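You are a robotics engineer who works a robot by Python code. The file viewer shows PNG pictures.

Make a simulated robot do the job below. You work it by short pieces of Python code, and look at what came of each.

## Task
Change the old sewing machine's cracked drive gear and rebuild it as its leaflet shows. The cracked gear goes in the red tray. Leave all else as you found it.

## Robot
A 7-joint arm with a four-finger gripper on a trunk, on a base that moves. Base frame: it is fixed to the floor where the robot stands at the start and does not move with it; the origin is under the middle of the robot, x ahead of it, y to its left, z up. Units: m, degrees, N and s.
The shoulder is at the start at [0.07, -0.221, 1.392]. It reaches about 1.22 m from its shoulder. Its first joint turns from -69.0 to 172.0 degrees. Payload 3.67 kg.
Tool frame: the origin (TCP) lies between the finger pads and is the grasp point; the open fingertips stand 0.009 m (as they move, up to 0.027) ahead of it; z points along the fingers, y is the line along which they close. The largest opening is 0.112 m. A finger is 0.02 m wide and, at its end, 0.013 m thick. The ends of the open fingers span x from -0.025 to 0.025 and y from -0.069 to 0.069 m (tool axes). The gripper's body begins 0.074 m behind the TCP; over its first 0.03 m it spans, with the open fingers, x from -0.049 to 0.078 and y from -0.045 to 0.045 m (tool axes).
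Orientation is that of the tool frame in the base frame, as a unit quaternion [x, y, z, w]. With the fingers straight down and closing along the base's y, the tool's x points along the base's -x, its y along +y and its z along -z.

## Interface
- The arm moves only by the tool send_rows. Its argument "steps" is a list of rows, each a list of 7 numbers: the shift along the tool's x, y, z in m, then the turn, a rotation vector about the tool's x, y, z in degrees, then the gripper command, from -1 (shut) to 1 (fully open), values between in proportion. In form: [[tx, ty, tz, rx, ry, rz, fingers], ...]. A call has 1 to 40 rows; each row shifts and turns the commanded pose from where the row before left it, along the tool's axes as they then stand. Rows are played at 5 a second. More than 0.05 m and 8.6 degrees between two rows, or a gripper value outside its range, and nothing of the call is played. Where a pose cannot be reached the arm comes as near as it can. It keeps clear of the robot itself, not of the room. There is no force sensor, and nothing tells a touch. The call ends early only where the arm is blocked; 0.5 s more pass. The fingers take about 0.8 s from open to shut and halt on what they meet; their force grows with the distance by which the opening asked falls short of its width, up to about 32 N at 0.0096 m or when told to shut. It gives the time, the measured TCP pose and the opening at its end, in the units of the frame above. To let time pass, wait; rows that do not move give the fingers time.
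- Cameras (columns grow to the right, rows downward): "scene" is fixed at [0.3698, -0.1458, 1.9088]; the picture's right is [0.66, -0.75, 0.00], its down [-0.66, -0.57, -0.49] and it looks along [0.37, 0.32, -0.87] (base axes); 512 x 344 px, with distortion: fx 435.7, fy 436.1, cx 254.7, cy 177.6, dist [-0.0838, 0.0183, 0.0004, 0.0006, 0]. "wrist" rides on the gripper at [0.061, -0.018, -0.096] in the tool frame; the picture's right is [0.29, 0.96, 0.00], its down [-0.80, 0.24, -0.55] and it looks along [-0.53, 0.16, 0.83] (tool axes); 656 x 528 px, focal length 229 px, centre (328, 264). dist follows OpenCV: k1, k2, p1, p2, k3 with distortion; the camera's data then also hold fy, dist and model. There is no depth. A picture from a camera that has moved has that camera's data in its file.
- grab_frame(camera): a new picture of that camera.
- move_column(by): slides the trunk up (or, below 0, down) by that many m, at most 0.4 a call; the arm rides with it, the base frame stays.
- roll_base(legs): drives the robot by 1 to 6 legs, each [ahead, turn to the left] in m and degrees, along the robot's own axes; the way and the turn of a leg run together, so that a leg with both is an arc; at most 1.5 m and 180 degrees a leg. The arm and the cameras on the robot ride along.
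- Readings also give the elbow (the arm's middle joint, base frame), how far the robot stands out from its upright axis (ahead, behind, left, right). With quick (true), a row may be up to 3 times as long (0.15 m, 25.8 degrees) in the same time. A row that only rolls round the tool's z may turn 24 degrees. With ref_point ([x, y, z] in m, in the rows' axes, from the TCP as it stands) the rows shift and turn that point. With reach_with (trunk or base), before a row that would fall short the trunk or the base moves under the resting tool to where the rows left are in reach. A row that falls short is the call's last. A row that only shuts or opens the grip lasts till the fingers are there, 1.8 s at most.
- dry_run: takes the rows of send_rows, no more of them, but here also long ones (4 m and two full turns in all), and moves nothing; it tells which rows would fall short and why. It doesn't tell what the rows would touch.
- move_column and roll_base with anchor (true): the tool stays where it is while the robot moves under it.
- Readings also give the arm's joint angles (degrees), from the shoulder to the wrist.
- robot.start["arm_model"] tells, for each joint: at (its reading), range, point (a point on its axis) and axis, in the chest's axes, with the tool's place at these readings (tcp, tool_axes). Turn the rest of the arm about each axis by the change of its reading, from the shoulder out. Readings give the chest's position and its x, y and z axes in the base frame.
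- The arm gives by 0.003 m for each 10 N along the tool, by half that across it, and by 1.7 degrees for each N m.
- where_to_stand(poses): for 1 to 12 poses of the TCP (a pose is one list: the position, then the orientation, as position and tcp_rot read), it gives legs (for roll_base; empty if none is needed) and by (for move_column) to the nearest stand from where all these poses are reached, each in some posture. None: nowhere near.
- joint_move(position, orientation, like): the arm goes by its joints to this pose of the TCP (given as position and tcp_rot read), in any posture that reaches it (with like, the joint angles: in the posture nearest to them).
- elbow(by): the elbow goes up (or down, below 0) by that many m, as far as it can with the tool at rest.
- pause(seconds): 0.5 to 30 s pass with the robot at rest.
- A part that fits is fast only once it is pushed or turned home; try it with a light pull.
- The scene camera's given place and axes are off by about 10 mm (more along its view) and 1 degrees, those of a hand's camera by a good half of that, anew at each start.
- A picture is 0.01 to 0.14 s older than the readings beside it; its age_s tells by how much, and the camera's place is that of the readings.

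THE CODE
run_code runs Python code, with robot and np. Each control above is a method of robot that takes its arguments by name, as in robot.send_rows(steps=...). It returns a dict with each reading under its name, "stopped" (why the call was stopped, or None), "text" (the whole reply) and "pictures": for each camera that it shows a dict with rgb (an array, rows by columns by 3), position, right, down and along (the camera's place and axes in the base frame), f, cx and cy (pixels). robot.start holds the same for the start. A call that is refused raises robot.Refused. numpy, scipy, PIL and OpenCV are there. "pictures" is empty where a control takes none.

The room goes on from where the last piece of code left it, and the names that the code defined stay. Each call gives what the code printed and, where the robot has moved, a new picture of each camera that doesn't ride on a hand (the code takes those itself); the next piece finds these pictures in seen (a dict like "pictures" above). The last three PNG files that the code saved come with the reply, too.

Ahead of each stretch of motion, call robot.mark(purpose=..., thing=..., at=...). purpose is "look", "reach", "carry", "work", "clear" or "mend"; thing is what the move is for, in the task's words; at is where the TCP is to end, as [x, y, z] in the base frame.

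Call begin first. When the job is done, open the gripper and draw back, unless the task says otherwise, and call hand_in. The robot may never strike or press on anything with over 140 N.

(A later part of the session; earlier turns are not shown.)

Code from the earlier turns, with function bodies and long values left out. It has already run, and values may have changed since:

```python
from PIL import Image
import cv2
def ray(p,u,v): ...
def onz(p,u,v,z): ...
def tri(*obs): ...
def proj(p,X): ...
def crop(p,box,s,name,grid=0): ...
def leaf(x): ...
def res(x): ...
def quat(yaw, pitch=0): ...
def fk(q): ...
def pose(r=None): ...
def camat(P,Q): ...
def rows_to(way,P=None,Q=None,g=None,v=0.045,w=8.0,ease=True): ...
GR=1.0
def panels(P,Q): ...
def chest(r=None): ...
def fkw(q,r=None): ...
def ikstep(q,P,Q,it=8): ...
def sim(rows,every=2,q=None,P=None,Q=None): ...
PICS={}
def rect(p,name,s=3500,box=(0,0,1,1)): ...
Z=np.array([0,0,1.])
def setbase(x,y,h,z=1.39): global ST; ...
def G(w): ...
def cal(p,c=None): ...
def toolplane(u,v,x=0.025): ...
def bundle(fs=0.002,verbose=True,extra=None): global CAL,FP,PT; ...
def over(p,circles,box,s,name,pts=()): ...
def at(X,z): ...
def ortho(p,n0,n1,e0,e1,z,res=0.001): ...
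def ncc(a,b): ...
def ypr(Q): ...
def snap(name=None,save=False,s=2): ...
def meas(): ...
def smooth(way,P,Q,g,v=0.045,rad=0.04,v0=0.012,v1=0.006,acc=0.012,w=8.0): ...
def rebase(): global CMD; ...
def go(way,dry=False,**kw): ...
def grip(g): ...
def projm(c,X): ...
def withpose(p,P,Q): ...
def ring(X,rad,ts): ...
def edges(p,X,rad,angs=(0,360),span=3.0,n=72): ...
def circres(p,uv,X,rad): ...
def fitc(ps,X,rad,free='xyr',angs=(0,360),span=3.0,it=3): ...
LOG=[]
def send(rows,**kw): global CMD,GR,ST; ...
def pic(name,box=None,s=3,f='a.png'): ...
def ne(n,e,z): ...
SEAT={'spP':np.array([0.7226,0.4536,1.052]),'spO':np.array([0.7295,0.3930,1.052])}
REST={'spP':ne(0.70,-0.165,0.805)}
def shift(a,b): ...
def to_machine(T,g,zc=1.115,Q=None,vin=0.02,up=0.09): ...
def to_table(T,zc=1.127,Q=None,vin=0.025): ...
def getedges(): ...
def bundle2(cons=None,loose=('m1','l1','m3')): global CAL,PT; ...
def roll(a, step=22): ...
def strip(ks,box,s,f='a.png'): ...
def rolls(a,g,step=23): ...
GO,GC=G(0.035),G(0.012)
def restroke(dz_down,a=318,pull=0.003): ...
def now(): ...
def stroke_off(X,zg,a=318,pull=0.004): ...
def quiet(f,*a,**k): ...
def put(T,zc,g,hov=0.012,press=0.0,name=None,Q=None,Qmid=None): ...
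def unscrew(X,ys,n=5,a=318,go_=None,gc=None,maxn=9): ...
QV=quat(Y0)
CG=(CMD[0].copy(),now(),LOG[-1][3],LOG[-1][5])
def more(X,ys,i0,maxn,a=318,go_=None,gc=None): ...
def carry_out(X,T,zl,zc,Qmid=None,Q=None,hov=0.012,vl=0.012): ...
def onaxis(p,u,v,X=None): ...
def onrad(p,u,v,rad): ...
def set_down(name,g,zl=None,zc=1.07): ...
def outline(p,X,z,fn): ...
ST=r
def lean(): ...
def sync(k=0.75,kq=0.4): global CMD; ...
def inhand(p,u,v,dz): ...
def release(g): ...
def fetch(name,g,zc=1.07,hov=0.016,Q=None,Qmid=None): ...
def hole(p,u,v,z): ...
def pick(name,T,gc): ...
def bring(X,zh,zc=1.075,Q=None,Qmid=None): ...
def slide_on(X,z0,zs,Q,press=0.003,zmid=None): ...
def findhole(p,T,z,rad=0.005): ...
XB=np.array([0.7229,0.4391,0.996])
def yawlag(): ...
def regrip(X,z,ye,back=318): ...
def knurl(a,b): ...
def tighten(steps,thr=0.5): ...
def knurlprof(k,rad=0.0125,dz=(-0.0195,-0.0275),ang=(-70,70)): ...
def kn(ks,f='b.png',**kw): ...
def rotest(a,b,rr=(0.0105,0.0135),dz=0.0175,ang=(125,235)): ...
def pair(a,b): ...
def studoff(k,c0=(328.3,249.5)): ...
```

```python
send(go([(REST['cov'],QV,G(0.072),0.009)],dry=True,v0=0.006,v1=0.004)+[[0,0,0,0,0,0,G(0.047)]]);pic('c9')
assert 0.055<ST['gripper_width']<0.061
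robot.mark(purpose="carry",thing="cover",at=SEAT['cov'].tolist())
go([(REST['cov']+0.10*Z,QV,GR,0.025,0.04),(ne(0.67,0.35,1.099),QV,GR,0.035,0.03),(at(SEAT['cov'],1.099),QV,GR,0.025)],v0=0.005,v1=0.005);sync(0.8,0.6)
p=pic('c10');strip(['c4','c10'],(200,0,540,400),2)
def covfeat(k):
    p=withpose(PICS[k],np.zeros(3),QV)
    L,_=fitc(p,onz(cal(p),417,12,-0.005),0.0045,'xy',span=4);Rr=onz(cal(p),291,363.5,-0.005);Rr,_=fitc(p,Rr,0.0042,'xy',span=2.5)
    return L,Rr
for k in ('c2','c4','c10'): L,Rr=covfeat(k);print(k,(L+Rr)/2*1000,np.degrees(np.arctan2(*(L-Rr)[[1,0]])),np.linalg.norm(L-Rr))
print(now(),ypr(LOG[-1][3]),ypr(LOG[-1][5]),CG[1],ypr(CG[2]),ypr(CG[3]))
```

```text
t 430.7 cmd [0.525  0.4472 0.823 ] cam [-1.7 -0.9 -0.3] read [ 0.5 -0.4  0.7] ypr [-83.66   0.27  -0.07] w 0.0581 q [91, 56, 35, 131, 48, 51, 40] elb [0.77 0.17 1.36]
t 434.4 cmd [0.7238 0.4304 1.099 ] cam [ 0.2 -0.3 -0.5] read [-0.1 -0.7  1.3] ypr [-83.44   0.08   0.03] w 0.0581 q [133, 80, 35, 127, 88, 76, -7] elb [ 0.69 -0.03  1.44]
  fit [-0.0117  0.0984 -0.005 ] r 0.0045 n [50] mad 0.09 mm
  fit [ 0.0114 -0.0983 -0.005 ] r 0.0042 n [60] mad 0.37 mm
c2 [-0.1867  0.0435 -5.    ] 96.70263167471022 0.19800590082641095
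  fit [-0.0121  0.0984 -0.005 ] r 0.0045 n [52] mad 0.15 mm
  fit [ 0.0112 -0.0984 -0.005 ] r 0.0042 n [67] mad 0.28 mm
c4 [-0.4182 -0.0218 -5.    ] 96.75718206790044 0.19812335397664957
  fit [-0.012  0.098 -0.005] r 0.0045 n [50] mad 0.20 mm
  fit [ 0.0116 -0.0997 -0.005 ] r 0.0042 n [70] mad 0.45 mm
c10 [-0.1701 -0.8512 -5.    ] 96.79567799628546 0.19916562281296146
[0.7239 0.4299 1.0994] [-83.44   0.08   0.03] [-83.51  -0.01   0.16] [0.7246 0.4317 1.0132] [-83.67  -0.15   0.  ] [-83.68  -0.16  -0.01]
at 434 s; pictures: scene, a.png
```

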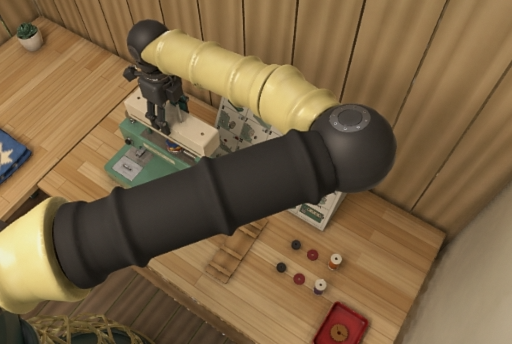

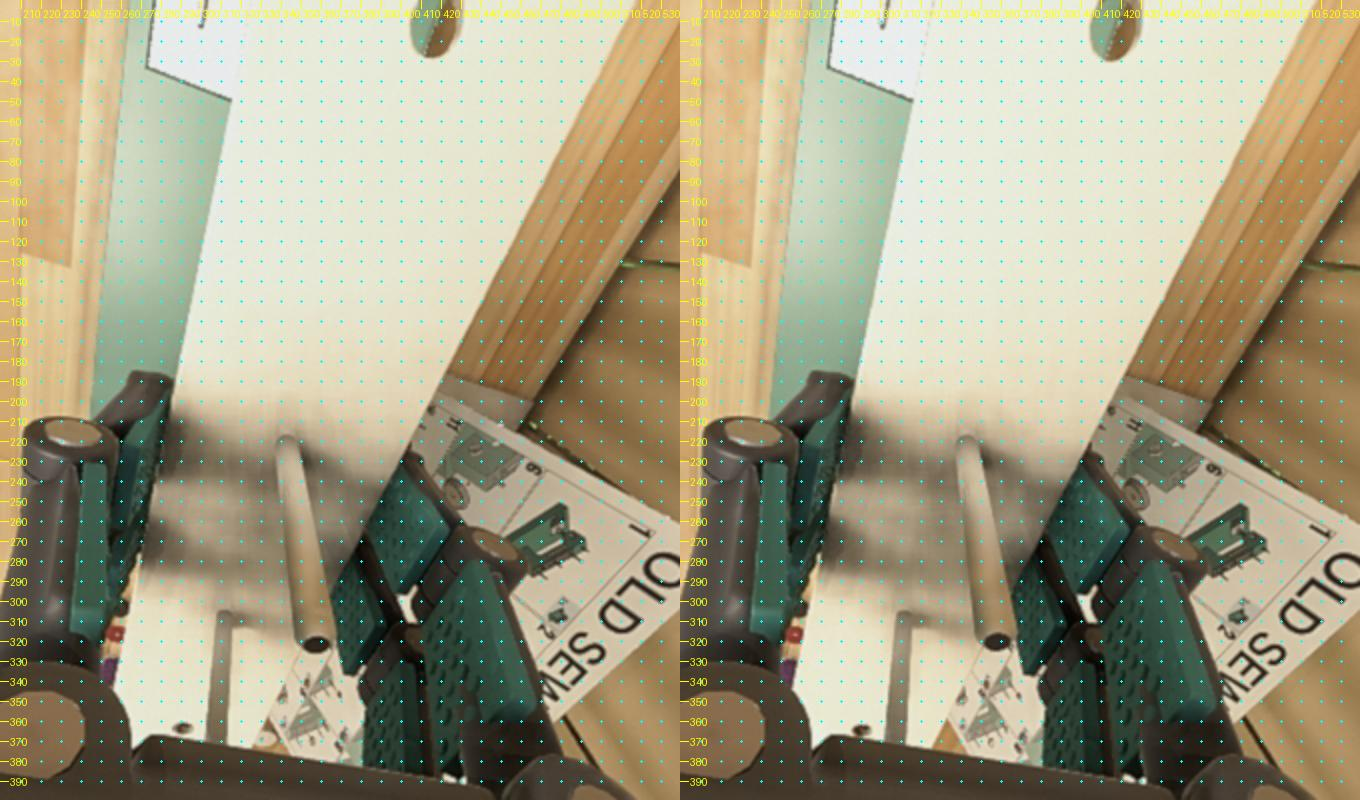

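```python
QC=quat(-83.7);XC=np.array([0.7242,0.4310,1.013])
go([(at(XC,1.09),QC,GR,0.008,0.001),(at(XC,1.029),QC,GR,0.012)],v0=0.005,v1=0.004);sync(0.7,0.5)
p=pic('c11')
a=[np.array(Image.fromarray(PICS[k]['rgb'][b[1]:b[3],b[0]:b[2]]).resize((400,320),Image.BICUBIC)) for b in [(390,0,440,40),(266,343,316,383)] for k in ('c3','c11')]
Image.fromarray(np.vstack([np.hstack(a[:2]),np.hstack(a[2:])])).save('a.png')
```

```text
t 436.1 cmd [0.7242 0.431  1.029 ] cam [-0.4  0.2 -3. ] read [ 0.8  1.3 -2.2] ypr [-83.4   -0.06   0.14] w 0.0581 q [125, 76, 32, 124, 83, 66, -4] elb [ 0.7  -0.    1.45]
at 436 s; pictures: scene, a.png
```

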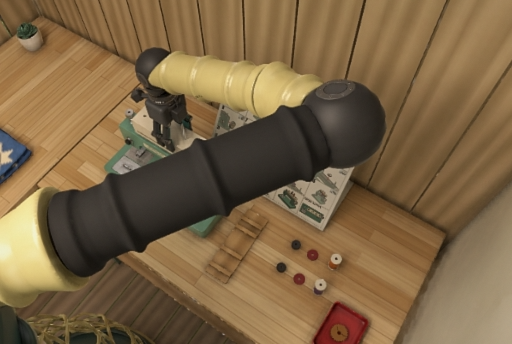

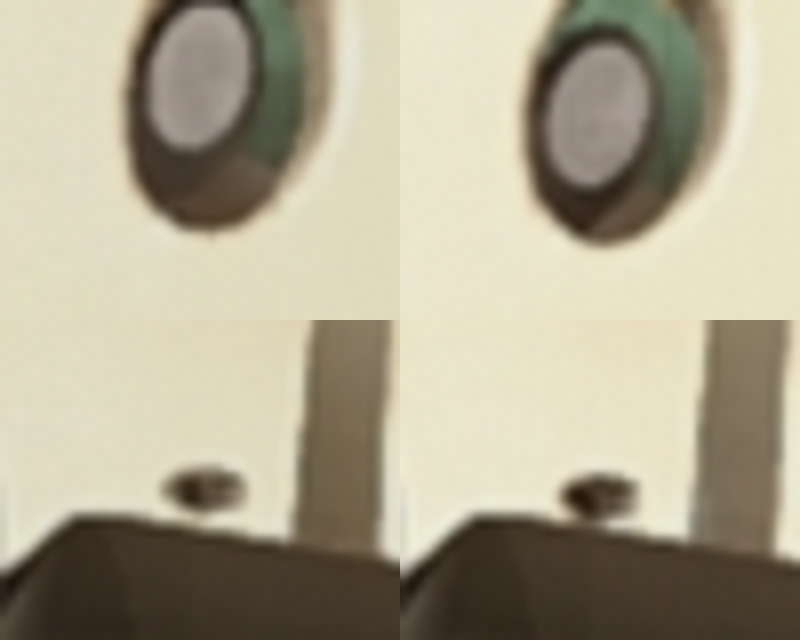

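```python
go([(at(XC,1.0102),QC,GR,0.005)],v0=0.004,v1=0.003);print(now())
p=pic('c12')
a=[np.array(Image.fromarray(PICS[k]['rgb'][b[1]:b[3],b[0]:b[2]]).resize((400,320),Image.BICUBIC)) for b in [(390,0,440,40),(266,343,316,383)] for k in ('c2','c12')]
Image.fromarray(np.vstack([np.hstack(a[:2]),np.hstack(a[2:])])).save('a.png')
```

```text
t 437.2 cmd [0.7242 0.431  1.0102] cam [0.8 0.  2.6] read [-1.1 -0.1  0.9] ypr [-83.7    0.22  -0.05] w 0.0581 q [123, 75, 32, 124, 82, 64, -4] elb [ 0.71 -0.    1.45]
[0.7241 0.431  1.012 ]
at 437 s; pictures: scene, a.png
```

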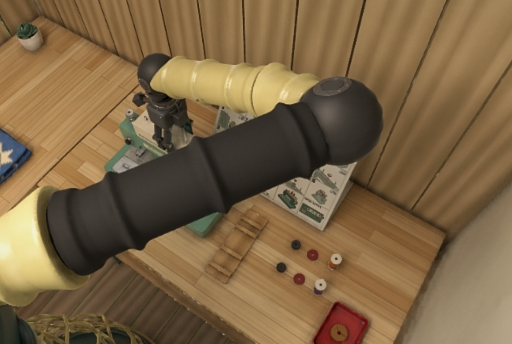

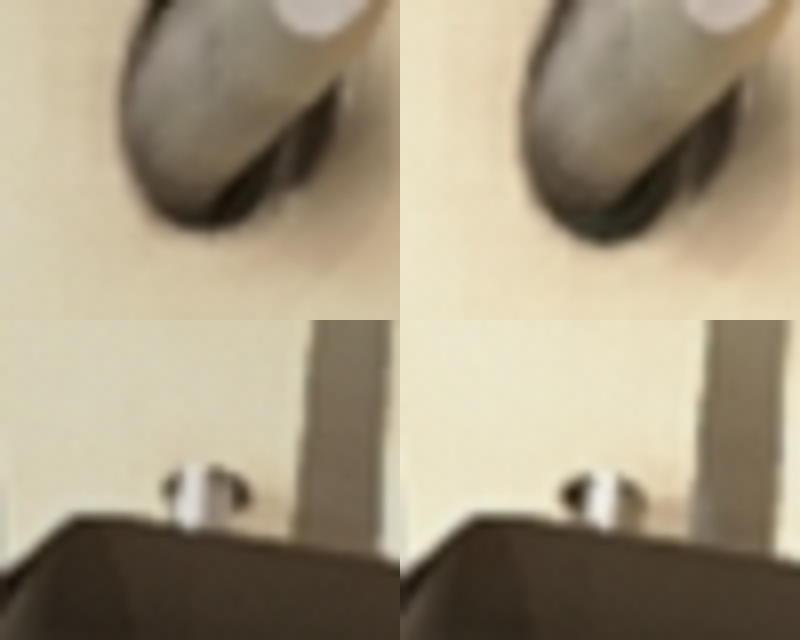

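```python
robot.mark(purpose="clear",thing="cover",at=at(XC,1.12).tolist())
release(G(0.076))
robot.mark(purpose="reach",thing="left cover nut",at=REST['nL'].tolist())
def fetch(name,g,zc=1.07,hov=0.016,Q=None,Qmid=None,Qup=None):
    Q=Q or QV;T=REST[name]
    go([(at(CMD[0],zc),Qup or CMD[1],GR,0.03,0.018),(np.array([0.735,0.20,zc]),Qmid or Q,g,None,0.08),(T+(hov+0.08)*Z,Q,g,None,0.05),(T+hov*Z,Q,g,0.025)],v1=0.008);sync();print('lean',lean())
    return pic(name+'_p')
p=fetch('nL',G(0.038),zc=1.125)
H,_=fitc(p,at(REST['nL'],0.771),0.0133,'xy',angs=(170,380));print(H,REST['nL'])
assert np.linalg.norm((H-REST['nL'])[:2])<0.003
pick('nL',at((H+REST['nL'])/2,0.7885),GC)
assert 0.02<ST['gripper_width']<0.027
XL=np.array([0.7124,0.5289,1.0365]);YE=78
robot.mark(purpose="carry",thing="left cover nut",at=XL.tolist())
bring(XL,1.054,zc=1.125,Q=quat(YE),Qmid=quat(-10));p=pic('nL_h2');print([l for l in ST['text'].split('\n') if 'allow' in l])
strip(['nL_g2','n10','nL_h2'],(280,180,380,300),4.5)
```

```text
t 437.9 cmd [0.7242 0.431  1.0115] cam [0.7 0.5 0.9] read [0.1 1.3 1. ] ypr [-83.71   0.18  -0.07] w 0.0754 q [123, 75, 32, 124, 82, 64, -4] elb [ 0.71 -0.    1.45]
t 442.3 cmd [0.7002 0.0508 0.8032] cam [-0.1  1.   0.4] read [-1.4  0.4  1.4] ypr [-83.49   0.09  -0.23] w 0.0376 q [122, 134, 35, 113, 57, 73, -55] elb [ 0.34 -0.23  1.18]
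lean 0.03
  fit [0.7017 0.0504 0.771 ] r 0.0133 n [72] mad 0.29 mm
[0.7017 0.0504 0.771 ] [0.7002 0.0508 0.7872]
t 443.7 cmd [0.701  0.0506 0.7885] cam [-0.8  0.1 -0.7] read [-1.  -0.4 -0.3] ypr [-83.49  -0.16   0.02] w 0.0231 q [123, 134, 33, 112, 56, 72, -55] elb [ 0.34 -0.22  1.18]
t 450.2 cmd [0.7124 0.5289 1.054 ] cam [ 1.3 -1.  -0.6] read [ 0.5  0.  -0.3] ypr [77.8  -0.08  0.17] w 0.0231 q [107, 68, 55, 121, 86, 71, -160] elb [0.74 0.08 1.44]
["joints allow a turn about the tool's z of: [330.0, -10.0]"]
at 450 s; pictures: scene, a.png
```

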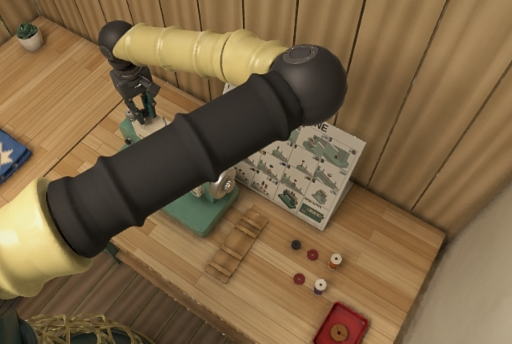

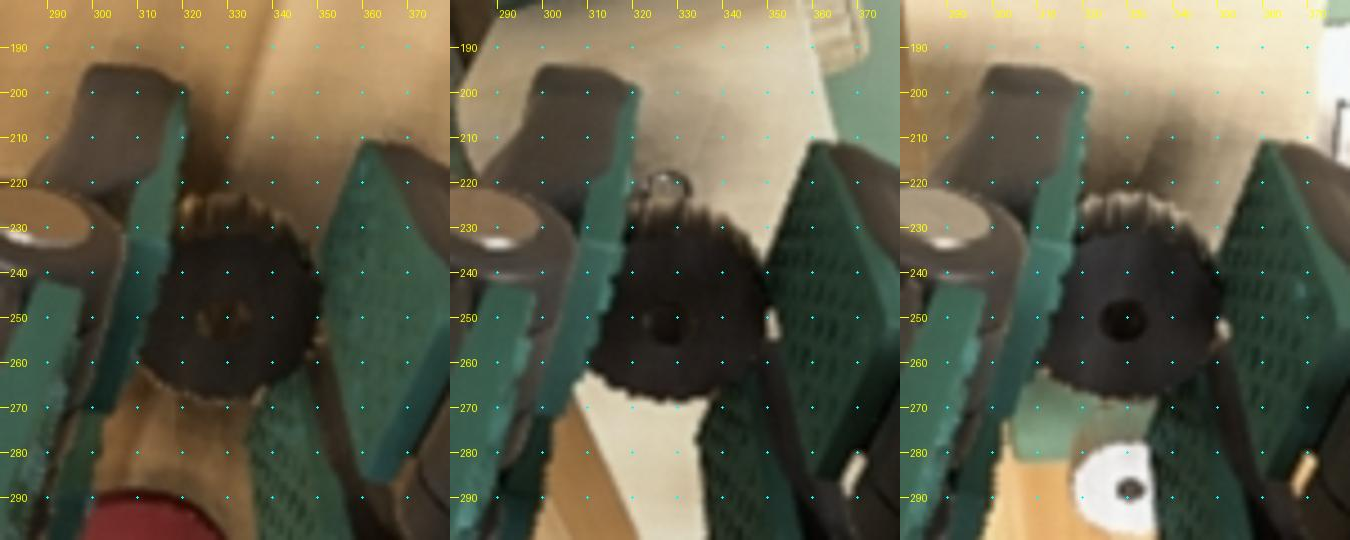

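```python
QE=quat(YE)
go([(at(XL,1.0515),QE,GR,0.004,0.001),(at(XL,1.037),QE,GR,0.004)],v0=0.004,v1=0.003)
print(now());pic('nL_t');strip(['n9','nL_t'],(280,190,380,290),4.5)
```

```text
t 451.4 cmd [0.7124 0.5289 1.037 ] cam [0.9 0.9 2.2] read [0.1 0.2 3.2] ypr [77.74 -0.03  0.18] w 0.0231 q [106, 67, 54, 120, 85, 69, -160] elb [0.74 0.08 1.43]
[0.7129 0.5295 1.0397]
at 451 s; pictures: scene, a.png
```

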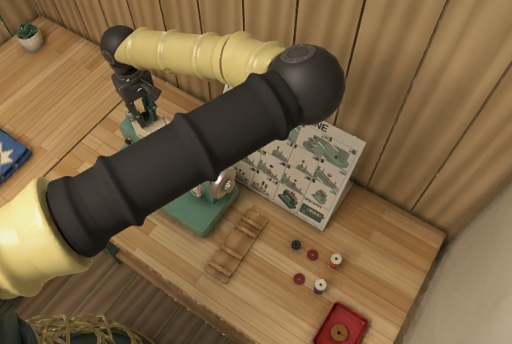

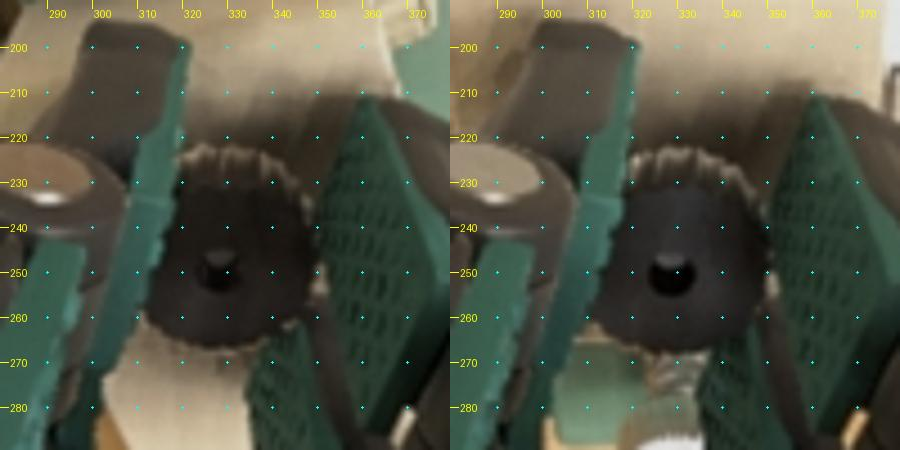

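```python
def screw(X,z0,ye,tag):
    quiet(send,rolls(-318,GC));z1=now()[2]
    quiet(send,[[0,0,-float(z1-CMD[0][2]+0.003),0,0,0,GC]]);z2=now()[2];print('pull',z1,z2)
    assert z2-z1<0.0012,'not caught'
    for i in (1,2,3,4):
        regrip(X,z0-0.0006*i,ye);za=now()[2];w0=ST['gripper_width'];l0=yawlag();pic(tag+'%da'%i)
        if i<4: quiet(send,[[0,0,0.001,0,0,0,GC]]+rolls(-318,GC))
        else: quiet(send,[[0,0,0.0007,0,0,0,GC]]+rolls(-207,GC)+rolls(-111,GC,12.5))
        pic(tag+'%db'%i)
        print(i+1,'z',round(za,4),now(),'lag',l0,yawlag(),w0,ST['gripper_width'],ST['joint angles'][6])
robot.mark(purpose="work",thing="left cover nut",at=XL.tolist())
screw(XL,1.040,YE,'L')
strip(['L3b','L4a','L4b','n2'],(290,205,370,285),4.4)
```

```text
pull 1.0398344474573449 1.0394348013436288
2 z 1.0386 [0.7129 0.5287 1.0379] lag [-0.22 -0.18] [-0.29 -0.41] 0.0233 0.023 158.7
3 z 1.0388 [0.7128 0.5283 1.0382] lag [0.04 0.07] [-0.43 -0.41] 0.0232 0.0232 158.6
4 z 1.0382 [0.7124 0.5283 1.0378] lag [-0.31 -0.34] [-0.64 -0.51] 0.0234 0.0234 158.8
5 z 1.0379 [0.7127 0.5288 1.0394] lag [-0.22 -0.18] [0.35 0.25] 0.0233 0.0229 157.9
at 489 s; pictures: scene, a.png
```

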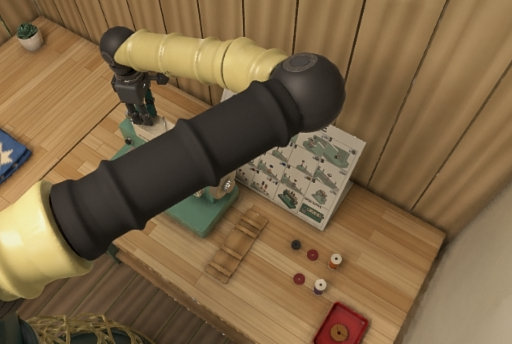

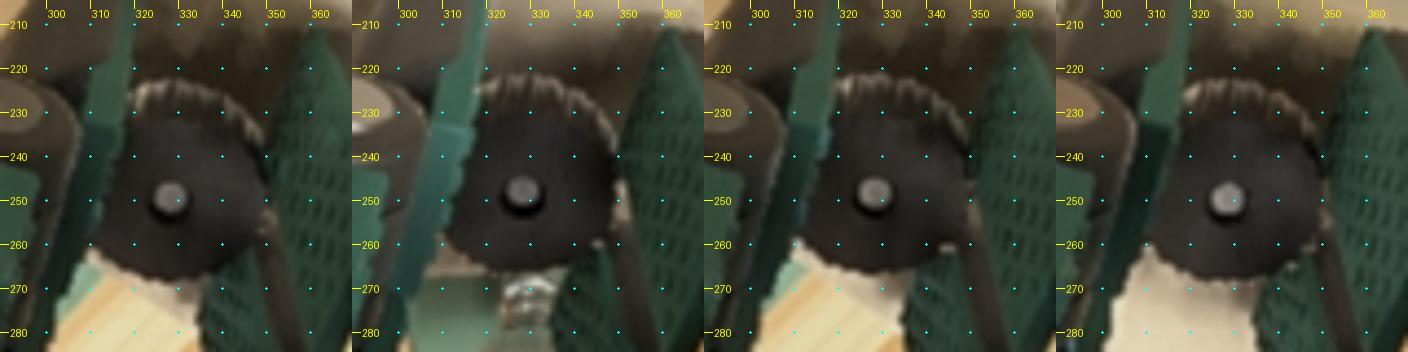

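```python
send(rolls(-6,GC));print(yawlag());pic('L5')
rotest('L4b','L5',rr=(0.011,0.0138),dz=0.018)
rotest('L4b','L5',rr=(0.0128,0.0133),dz=0.026,ang=(-35,45))
pair('L4b','L5')
```

```text
t 489.4 cmd [0.7124 0.5289 1.0369] cam [ 1.2 -0.1  0.8] read [ 0.1 -0.3  2.5] ypr [114.19  -0.12  -0.1 ] w 0.0229 q [104, 68, 58, 121, 85, 71, 164] elb [0.74 0.08 1.42]
[0.19 0.24]
{-8.0: -0.48, -7.0: -0.56, -6.0: -0.5, -5.0: -0.31, -4.0: 0.0, -3.0: 0.36, -2.0: 0.69, -1.0: 0.89, 0.0: 0.91, 1.0: 0.75, 2.0: 0.46, 3.0: 0.1, 4.0: -0.23, 5.0: -0.46, 6.0: -0.55, 7.0: -0.52, 8.0: -0.39}
{-8.0: -0.46, -7.0: -0.52, -6.0: -0.49, -5.0: -0.36, -4.0: -0.11, -3.0: 0.26, -2.0: 0.65, -1.0: 0.92, 0.0: 0.97, 1.0: 0.76, 2.0: 0.36, 3.0: -0.08, 4.0: -0.44, 5.0: -0.63, 6.0: -0.65, 7.0: -0.53, 8.0: -0.35}
at 489 s; pictures: scene, a.png
```

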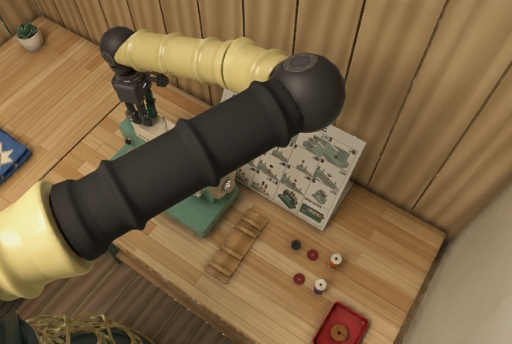

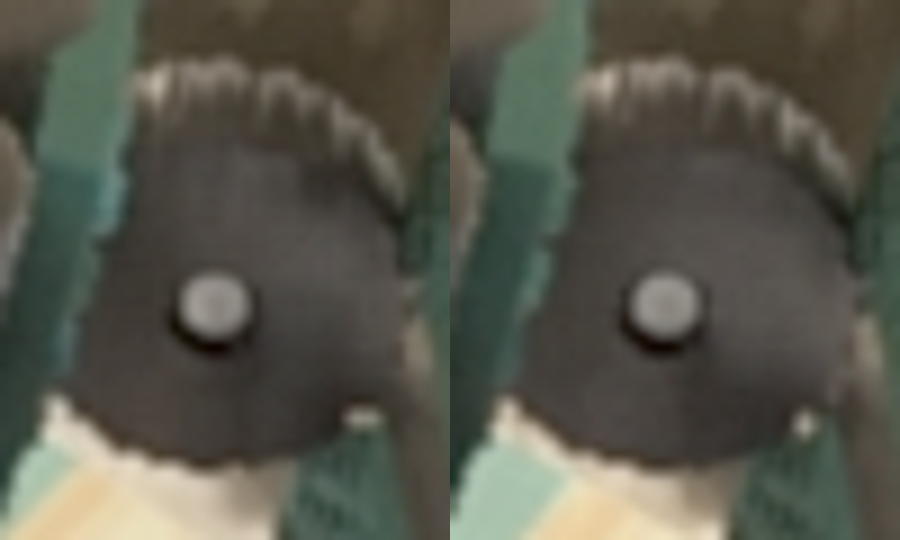

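```python
regrip(XL,1.0375,-246+100,back=100);print(now(),yawlag(),ST['gripper_width'])
send(rolls(-48,GC,12));print(yawlag());pic('L6')
send(rolls(-6,GC));print(yawlag());pic('L7')
rotest('L6','L7',rr=(0.011,0.0138),dz=0.018)
rotest('L6','L7',rr=(0.0128,0.0133),dz=0.026,ang=(-35,45))
pair('L6','L7')
```

```text
[0.7121 0.5285 1.0376] [-0.17 -0.28] 0.0236
t 493.3 cmd [0.7124 0.5289 1.0375] cam [-0.5  0.6  0.4] read [-0.8 -0.4 -0.2] ypr [166.98  -0.12  -0.04] w 0.0231 q [103, 68, 58, 120, 84, 71, 111] elb [0.74 0.08 1.42]
[0.98 0.91]
t 493.9 cmd [0.7124 0.5289 1.0375] cam [ 0.1 -0.5 -0.3] read [-0.8 -0.4 -0.2] ypr [160.77  -0.11   0.16] w 0.0231 q [103, 68, 58, 120, 84, 71, 118] elb [0.74 0.08 1.42]
[0.77 0.77]
{-8.0: -0.67, -7.0: -0.61, -6.0: -0.47, -5.0: -0.24, -4.0: 0.06, -3.0: 0.41, -2.0: 0.71, -1.0: 0.91, 0.0: 0.97, 1.0: 0.87, 2.0: 0.67, 3.0: 0.39, 4.0: 0.1, 5.0: -0.18, 6.0: -0.39, 7.0: -0.52, 8.0: -0.58}
{-8.0: -0.55, -7.0: -0.52, -6.0: -0.44, -5.0: -0.27, -4.0: -0.0, -3.0: 0.33, -2.0: 0.67, -1.0: 0.93, 0.0: 0.99, 1.0: 0.83, 2.0: 0.53, 3.0: 0.19, 4.0: -0.12, 5.0: -0.36, 6.0: -0.52, 7.0: -0.61, 8.0: -0.65}
at 494 s; pictures: scene, a.png
```

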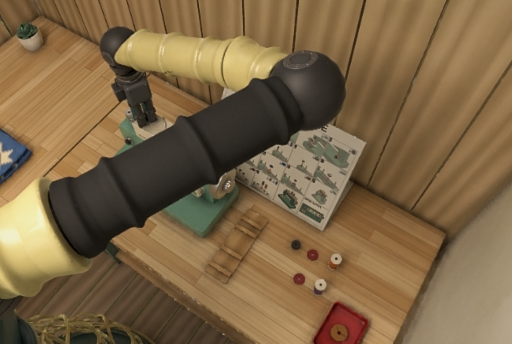

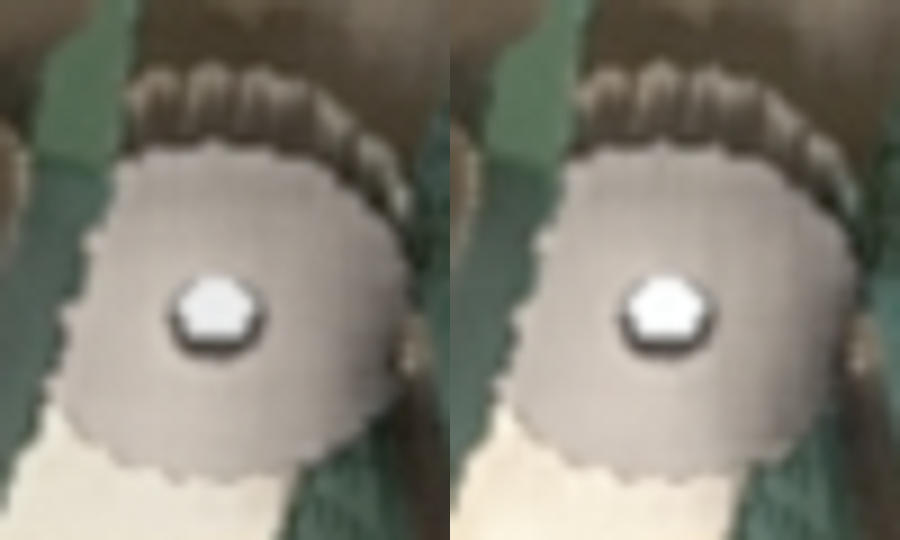

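```python
robot.mark(purpose="clear",thing="left cover nut",at=at(XL,1.125).tolist())
grip(G(0.037));sync(0.6,0.0)
robot.mark(purpose="reach",thing="right cover nut",at=REST['nR'].tolist())
T=REST['nR']
way=[(at(XL,1.125),quat(-190),GR,0.03,0.018),(np.array([0.735,0.20,1.12]),quat(-120),G(0.038),None,0.08),(T+0.096*Z,QV,G(0.038),None,0.05),(T+0.016*Z,QV,G(0.038),0.025)]
sim(go(way,dry=True),4)
go(way,v1=0.008);sync();print(lean());p=pic('nR_p')
H,_=fitc(p,at(REST['nR'],0.771),0.0133,'xy',angs=(170,380));print(H,REST['nR'])
```

```text
t 494.4 cmd [0.7124 0.5289 1.0375] cam [-1.7 -1.2  0.2] read [-0.1 -0.1  0.8] ypr [159.84  -0.2    0.08] w 0.0373 q [103, 68, 58, 120, 84, 71, 118] elb [0.74 0.08 1.42]
1 [0.712 0.529 1.055] [104.  68.  59. 121.  85.  72. 116.] elb [0.74 0.07 1.43] 0.0
5 [0.717 0.471 1.125] [111.  78.  61. 126.  89.  80.  91.] elb [ 0.71 -0.    1.43] 0.0
9 [0.726 0.326 1.122] [114.  98.  62. 130.  85.  89.  46.] elb [ 0.6  -0.14  1.36] 0.0
13 [0.739 0.191 1.09 ] [112. 115.  65. 129.  80.  91.  -1.] elb [ 0.48 -0.22  1.31] 0.0
17 [0.764 0.098 0.947] [107. 119.  53. 118.  72.  75. -36.] elb [ 0.44 -0.23  1.3 ] 0.0
21 [0.775 0.061 0.836] [109. 115.  39. 108.  70.  61. -49.] elb [ 0.47 -0.22  1.3 ] 0.0
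23 [0.775 0.061 0.804] [111. 113.  33. 105.  70.  57. -48.] elb [ 0.49 -0.21  1.3 ] 0.0
t 500.2 cmd [0.7777 0.0606 0.8035] cam [-1.7  0.8  1.5] read [-0.6  0.   2.2] ypr [-83.66  -0.34   0.05] w 0.0373 q [109, 113, 35, 107, 68, 58, -45] elb [ 0.49 -0.21  1.3 ]
0.73
  fit [0.7787 0.0604 0.771 ] r 0.0133 n [71] mad 0.24 mm
[0.7787 0.0604 0.771 ] [0.7777 0.0606 0.7875]
at 500 s; pictures: scene
```

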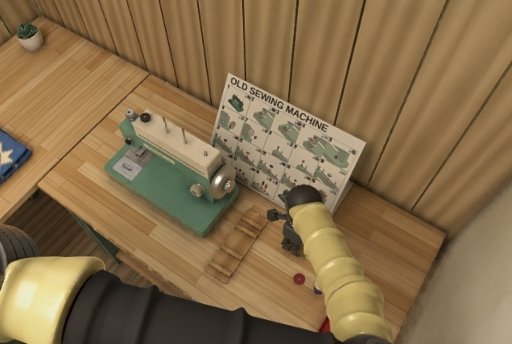

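```python
robot.mark(purpose="mend",thing="elbow in, to keep the robot upright",at=CMD[0].tolist())
r=robot.elbow(by=-0.14);ST=r;print(r['stopped'],r['joint angles'],r['elbow'],lean(),r['position'])
Pm,Qm=meas();Pr,Qr=pose();LOG.append((CMD[0],CMD[1],Pm,Qm,Pr,Qr));print((Pm-CMD[0])*1000,(Pr-CMD[0])*1000,ypr(Qm),ypr(Qr));sync(0.8,0.6)
p=pic('nR_p2');H,_=fitc(p,at(REST['nR'],0.771),0.0133,'xy',angs=(170,380));print(H,REST['nR'])
```

```text
None [130.3, 128.6, 32.1, 105.1, 59.5, 75.2, -57.1] [0.3983, -0.2011, 1.1694] 0.1 [0.7765, 0.0607, 0.8041]
[-0.5747  0.535  -1.4925] [-0.3484 -0.2081 -0.7791] [-83.68  -0.23  -0.2 ] [-83.84  -0.15  -0.17]
  fit [0.778  0.0604 0.771 ] r 0.0133 n [71] mad 0.21 mm
[0.778  0.0604 0.771 ] [0.7777 0.0606 0.7875]
at 502 s; pictures: scene
```

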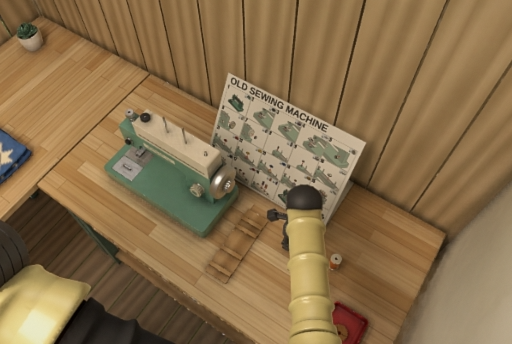

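```python
robot.mark(purpose="reach",thing="right cover nut",at=REST['nR'].tolist())
pick('nR',at(H,0.7885),GC)
assert 0.02<ST['gripper_width']<0.027
XR=np.array([0.7352,0.3319,1.0365]);YE=62
robot.mark(purpose="carry",thing="right cover nut",at=XR.tolist())
bring(XR,1.054,zc=1.08,Q=quat(YE),Qmid=quat(15));p=pic('nR_h2');print([l for l in ST['text'].split('\n') if 'allow' in l],lean())
QE=quat(YE)
go([(at(XR,1.0515),QE,GR,0.004,0.001),(at(XR,1.037),QE,GR,0.004)],v0=0.004,v1=0.003)
print(now());pic('nR_t');strip(['nR_h2','nL_t','nR_t'],(280,190,380,290),4.5)
```

```text
t 503.9 cmd [0.778  0.0604 0.7885] cam [ 0.2 -2.   0.6] read [ 0.4 -1.5  0.8] ypr [-83.6    0.07   0.25] w 0.0231 q [131, 129, 31, 104, 59, 74, -58] elb [ 0.4  -0.2   1.16]
t 509.3 cmd [0.7352 0.3319 1.054 ] cam [ 0.8 -3.6 -0.7] read [ 0.4 -2.1  0.6] ypr [61.99 -0.22  0.36] w 0.0231 q [115, 96, 52, 128, 80, 81, -163] elb [ 0.61 -0.13  1.36]
["joints allow a turn about the tool's z of: [330.0, -10.0]"] 0.05
t 510.4 cmd [0.7352 0.3319 1.037 ] cam [ 0.2 -0.6  2.3] read [0.7 1.3 2.7] ypr [62.05 -0.17 -0.04] w 0.0228 q [114, 95, 50, 127, 78, 79, -162] elb [ 0.62 -0.12  1.36]
[0.7357 0.3322 1.0395]
at 510 s; pictures: scene, a.png
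```

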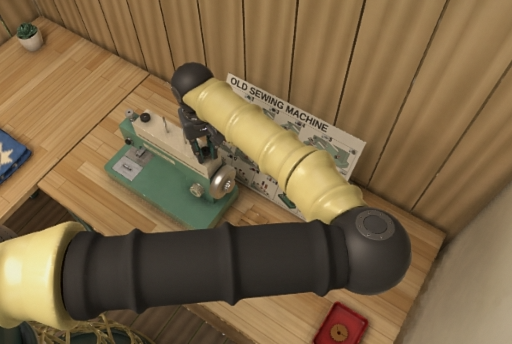

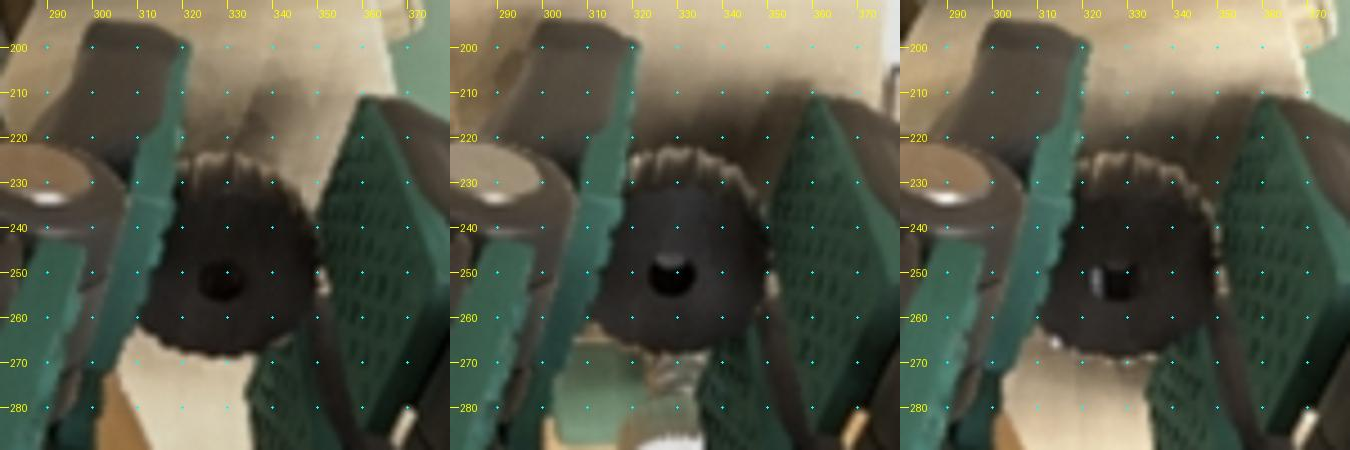

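```python
def screw(X,z0,ye,tag,a=324):
    quiet(send,rolls(-a,GC,23.5));z1=now()[2]
    quiet(send,[[0,0,-float(z1-CMD[0][2]+0.003),0,0,0,GC]]);z2=now()[2];print('pull',z1,z2)
    assert z2-z1<0.0012,'not caught'
    for i in (1,2,3,4):
        regrip(X,z0-0.0006*i,ye,back=a);za=now()[2];w0=ST['gripper_width'];l0=yawlag();pic(tag+'%da'%i)
        if i<4: quiet(send,[[0,0,0.001,0,0,0,GC]]+rolls(-a,GC,23.5))
        else: quiet(send,[[0,0,0.0007,0,0,0,GC]]+rolls(-207,GC)+rolls(-(a-207),GC,12.5))
        pic(tag+'%db'%i)
        print(i+1,'z',round(za,4),now(),'lag',l0,yawlag(),w0,ST['gripper_width'],ST['joint angles'][6])
robot.mark(purpose="work",thing="right cover nut",at=XR.tolist())
screw(XR,1.0398,YE,'R')
strip(['R3b','R4a','R4b','n2'],(290,205,370,285),4.4)
```

```text
pull 1.0386362351560536 1.0386860486357157
2 z 1.0404 [0.7351 0.3316 1.039 ] lag [0.3 0.1] [0.2  0.19] 0.0233 0.0233 161.8
3 z 1.0382 [0.7352 0.3319 1.0382] lag [0.06 0.01] [-0.04 -0.13] 0.0235 0.0235 161.9
4 z 1.0376 [0.7352 0.3319 1.0371] lag [0.14 0.01] [-0.45 -0.46] 0.0245 0.0245 162.2
5 z 1.0377 [0.7352 0.3319 1.0365] lag [0.14 0.08] [0.76 0.84] 0.0243 0.0243 160.9
at 548 s; pictures: scene, a.png
```

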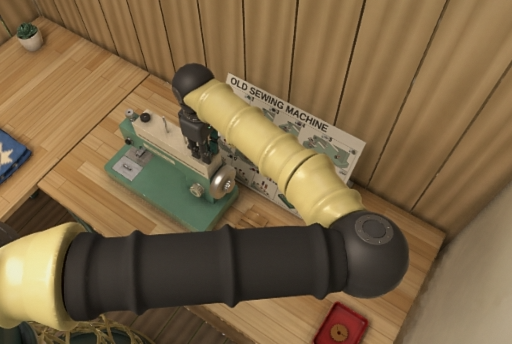

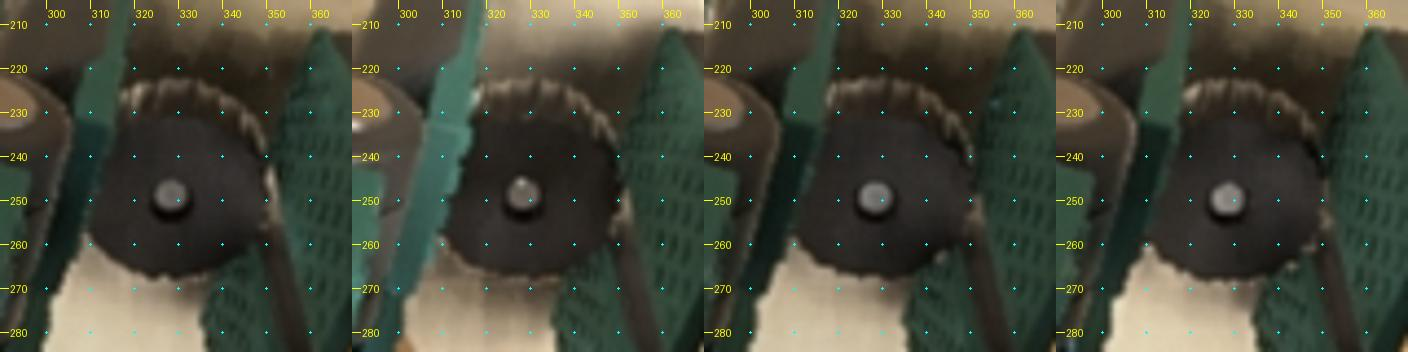

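```python
robot.mark(purpose="clear",thing="right cover nut",at=at(XR,1.08).tolist())
grip(G(0.037));sync(0.6,0.0)
robot.mark(purpose="reach",thing="felt",at=REST['fP'].tolist())
p=fetch('fP',G(0.042),zc=1.085,Qup=quat(-245),Qmid=quat(-165),hov=0.014)
H,_=fitc(p,at(REST['fP'],0.762),0.016,'xy');H2,_=fitc(p,H,0.016,'xyz');print(H,H2,REST['fP'])
over(p,[(H,0.016,'lime')],(240,150,420,380),3,'a.png')
```

```text
t 548.7 cmd [0.735  0.3316 1.0365] cam [-1.  0.  1.] read [-0.1 -0.6  1.6] ypr [97.71 -0.2   0.23] w 0.0366 q [123, 96, 42, 127, 78, 80, 162] elb [ 0.61 -0.12  1.36]
t 554.7 cmd [ 0.7083 -0.0066  0.7997] cam [-1.6  1.9 -2.5] read [-0.8  0.4 -1.2] ypr [-83.94   0.11  -0.29] w 0.042 q [106, 124, 38, 110, 66, 58, -54] elb [ 0.39 -0.25  1.29]
lean 0.14
  fit [ 0.7093 -0.0055  0.762 ] r 0.0160 n [72] mad 0.20 mm
  fit [ 0.7084 -0.0039  0.7651] r 0.0160 n [71] mad 0.15 mm
[ 0.7093 -0.0055  0.762 ] [ 0.7084 -0.0039  0.7651] [ 0.7083 -0.0066  0.7857]
at 555 s; pictures: scene, a.png
```

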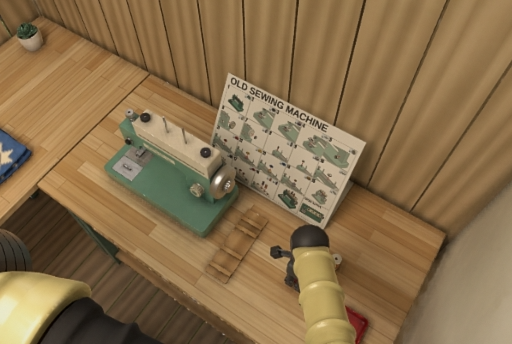

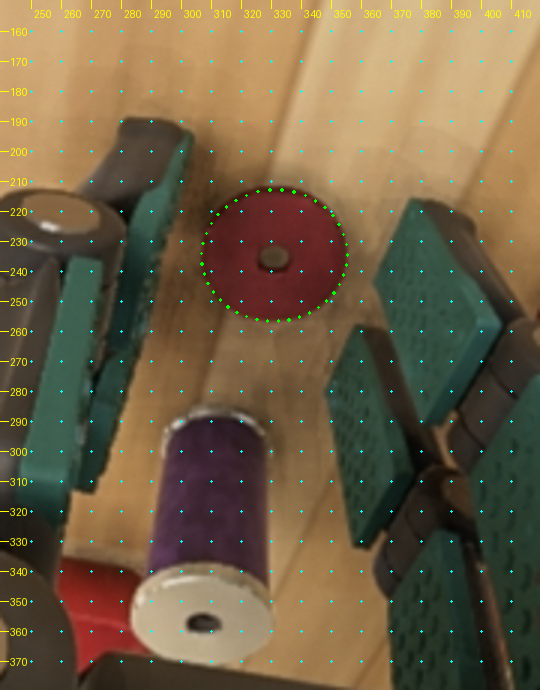

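```python
pick('fP',np.array([0.7091,-0.0061,0.7852]),G(0.024));print(now())
assert 0.028<ST['gripper_width']<0.033
PP=np.array([0.7213,0.4538,1.0345])
robot.mark(purpose="carry",thing="felt",at=PP.tolist())
go([(CMD[0]+0.09*Z,QV,GR,0.025,0.035),(np.array([0.735,0.20,1.12]),QV,GR,None,0.08),(at(PP,1.12),QV,GR,None,0.012),(at(PP,1.106),QV,GR,0.01)],v0=0.004,v1=0.005);sync(0.8,0.6)
p=pic('fP_h2');strip(['f7','fP_h2'],(270,130,390,330),4)
for k in ('f7','fP_h2'):
    q=PICS[k];print(k,(fitc(q,q['P']-0.024*Z,0.016,'xy')[0]-q['P'])*1000)
```

```text
t 555.9 cmd [ 0.7091 -0.0061  0.7852] cam [-0.7  0.4  2.3] read [-1.1  0.   1.3] ypr [-83.31  -0.32   0.08] w 0.0297 q [107, 124, 37, 108, 65, 57, -54] elb [ 0.39 -0.25  1.28]
[ 0.7082 -0.0059  0.787 ]
t 560.2 cmd [0.7213 0.4538 1.106 ] cam [-0.3  1.2 -1.2] read [ 0.   1.2 -1.2] ypr [-83.44  -0.01   0.  ] w 0.0297 q [105, 80, 65, 126, 86, 80, -5] elb [ 0.7  -0.02  1.41]
  fit [0.7209 0.4547 1.0855] r 0.0160 n [65] mad 0.16 mm
f7 [ -0.275    0.5805 -24.    ]
  fit [0.721  0.4556 1.081 ] r 0.0160 n [63] mad 0.14 mm
fP_h2 [ -0.2177   0.8169 -24.    ]
at 560 s; pictures: scene, a.png
```

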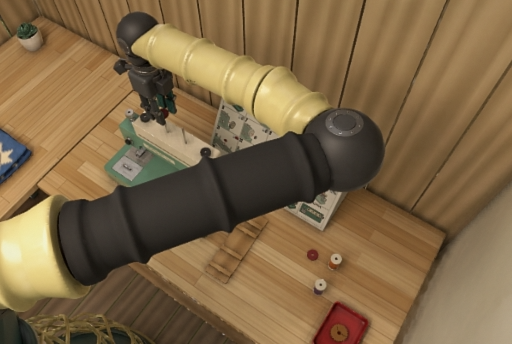

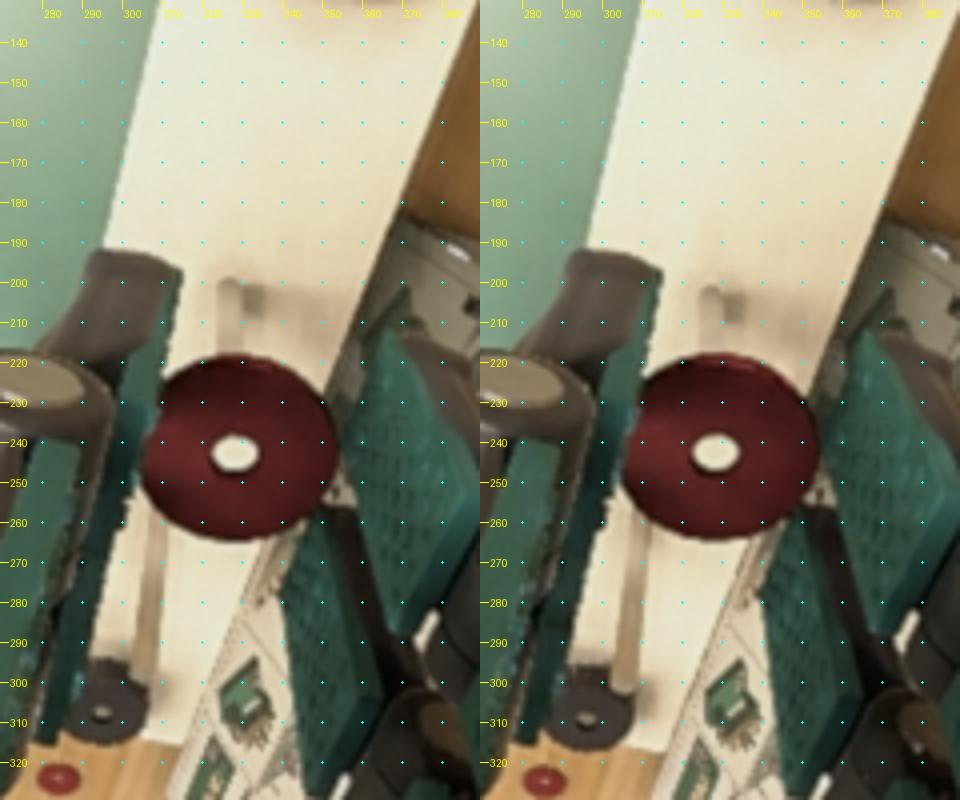

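```python
go([(at(PP,1.1003),QV,GR,0.004)],v0=0.004,v1=0.003)
p=pic('fP_h3');print(now())
def marks(p,pts,box,s,f='a.png'): over(p,[(X,r_,c) for X,r_,c in pts],box,s,f)
marks(p,[(at(PP,1.0717),0.0025,'lime'),(at(PP,1.008),0.0025,'cyan'),(np.array([0.7283,0.3937,1.0717]),0.0025,'lime')],(295,190,355,320),8)
```

```text
t 560.9 cmd [0.7213 0.4538 1.1003] cam [ 0.5 -0.   0.1] read [ 0.5 -0.5  0.7] ypr [-83.48   0.06   0.06] w 0.0297 q [105, 80, 65, 126, 86, 80, -5] elb [ 0.7  -0.02  1.41]
[0.7218 0.4535 1.1007]
at 561 s; pictures: scene, a.png
```

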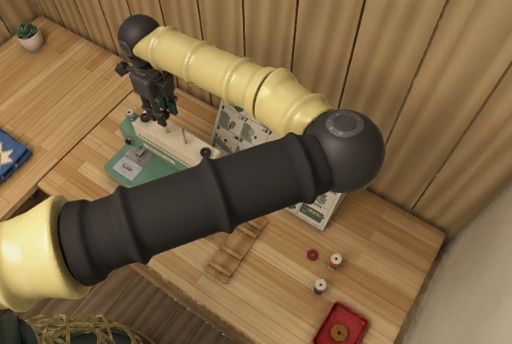

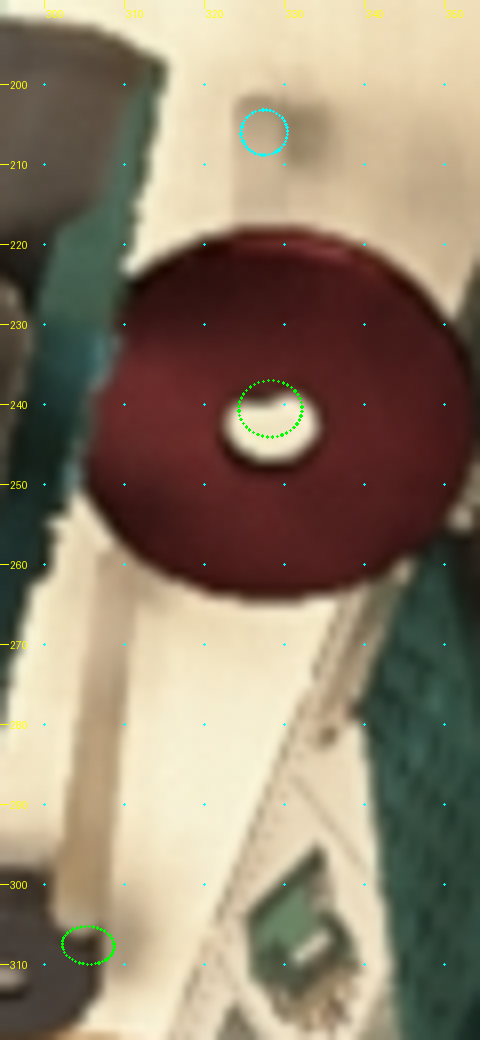

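```python
print('P top',tri((cal(PICS['c1']),342.4,242.5),(cal(PICS['f4']),361.5,132),(cal(PICS['g2']),388.3,145.5),(cal(PICS['c8']),0,0))[0] if 0 else '')
def tp(k,d): q=PICS[k];return cal(withpose(q,q['P']+np.array(d),q['Q']))
X,e=tri((tp('c1',[0,0,0]),342.4,242.5),(tp('f4',[-0.0005,0.0012,0.0015]),361.5,132),(tp('g2',[-0.0005,0,-0.001]),388.3,145.5),(tp('f1',[-0.001,0.0002,-0.0008]),381.5,143),(tp('c2',[0.0007,0.0012,0.0022]),357,321.5));print(X,e)
q=withpose(PICS['c2'],np.zeros(3),QV)
for z in (0.054,0.056,0.058): print(z,onz(cal(q),357,321.5,z))
p=PICS['fP_h3'];p2=withpose(p,now(),p['Q'])
print('nutR',fitc(p2,at(XR,1.020),0.0133,'xy',angs=(150,300))[0],'nutL',fitc(p2,at(XL,1.020),0.0133,'xyz')[0])
for z in (1.066,1.068,1.070): print(z,onz(cal(p2),327.3,240.3,z),onz(cal(p2),304.5,305.5,z))
print('base',onz(cal(p2),326.8,201.3,1.008))
crop(p,(315,230,342,255),24,'a.png',grid=5)
```

```text
P top 
[0.721  0.4547 1.0724] [0.0007, 0.0012, 0.0006, 0.0006, 0.0006]
0.054 [-0.      0.0187  0.054 ]
0.056 [-0.0012  0.0205  0.056 ]
0.058 [-0.0025  0.0224  0.058 ]
  fit [0.7355 0.3338 1.02  ] r 0.0133 n [58] mad 0.21 mm
  fit [0.7124 0.5292 1.0166] r 0.0133 n [70] mad 0.16 mm
nutR [0.7355 0.3338 1.02  ] nutL [0.7124 0.5292 1.0166]
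1.066 [0.7224 0.4506 1.066 ] [0.7288 0.3896 1.066 ]
1.068 [0.722  0.4515 1.068 ] [0.7283 0.3915 1.068 ]
1.07 [0.7215 0.4525 1.07  ] [0.7278 0.3933 1.07  ]
base [0.7196 0.457  1.008 ]
at 561 s; pictures: a.png
```

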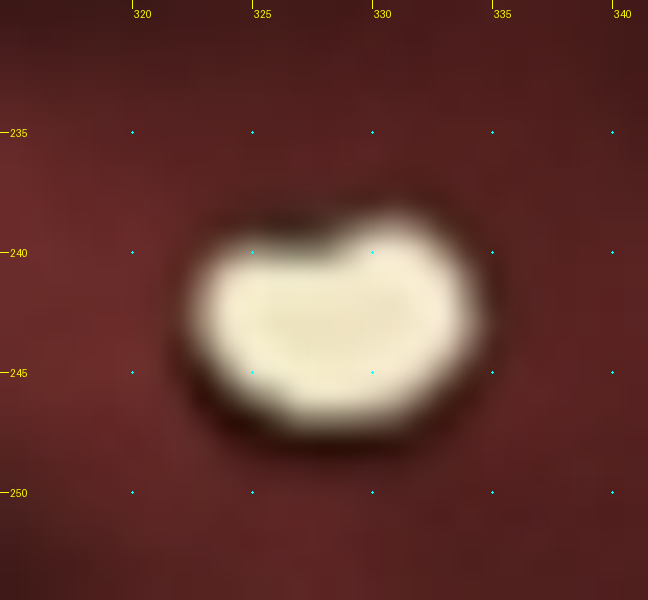

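```python
PP=np.array([0.7209,0.4545,1.0345])
go([(at(PP,1.0995),QV,GR,0.003,0.001),(at(PP,1.091),QV,GR,0.003)],v0=0.003,v1=0.003)
p=pic('fP_i',(295,200,365,280),8);print(now())
```

```text
t 562.0 cmd [0.7209 0.4545 1.091 ] cam [ 0.6 -1.   1.1] read [-0.8 -0.6  2.8] ypr [-83.49   0.08   0.02] w 0.0297 q [104, 80, 64, 126, 86, 79, -5] elb [ 0.7  -0.02  1.41]
[0.7208 0.4537 1.093 ]
at 562 s; pictures: scene, a.png
```

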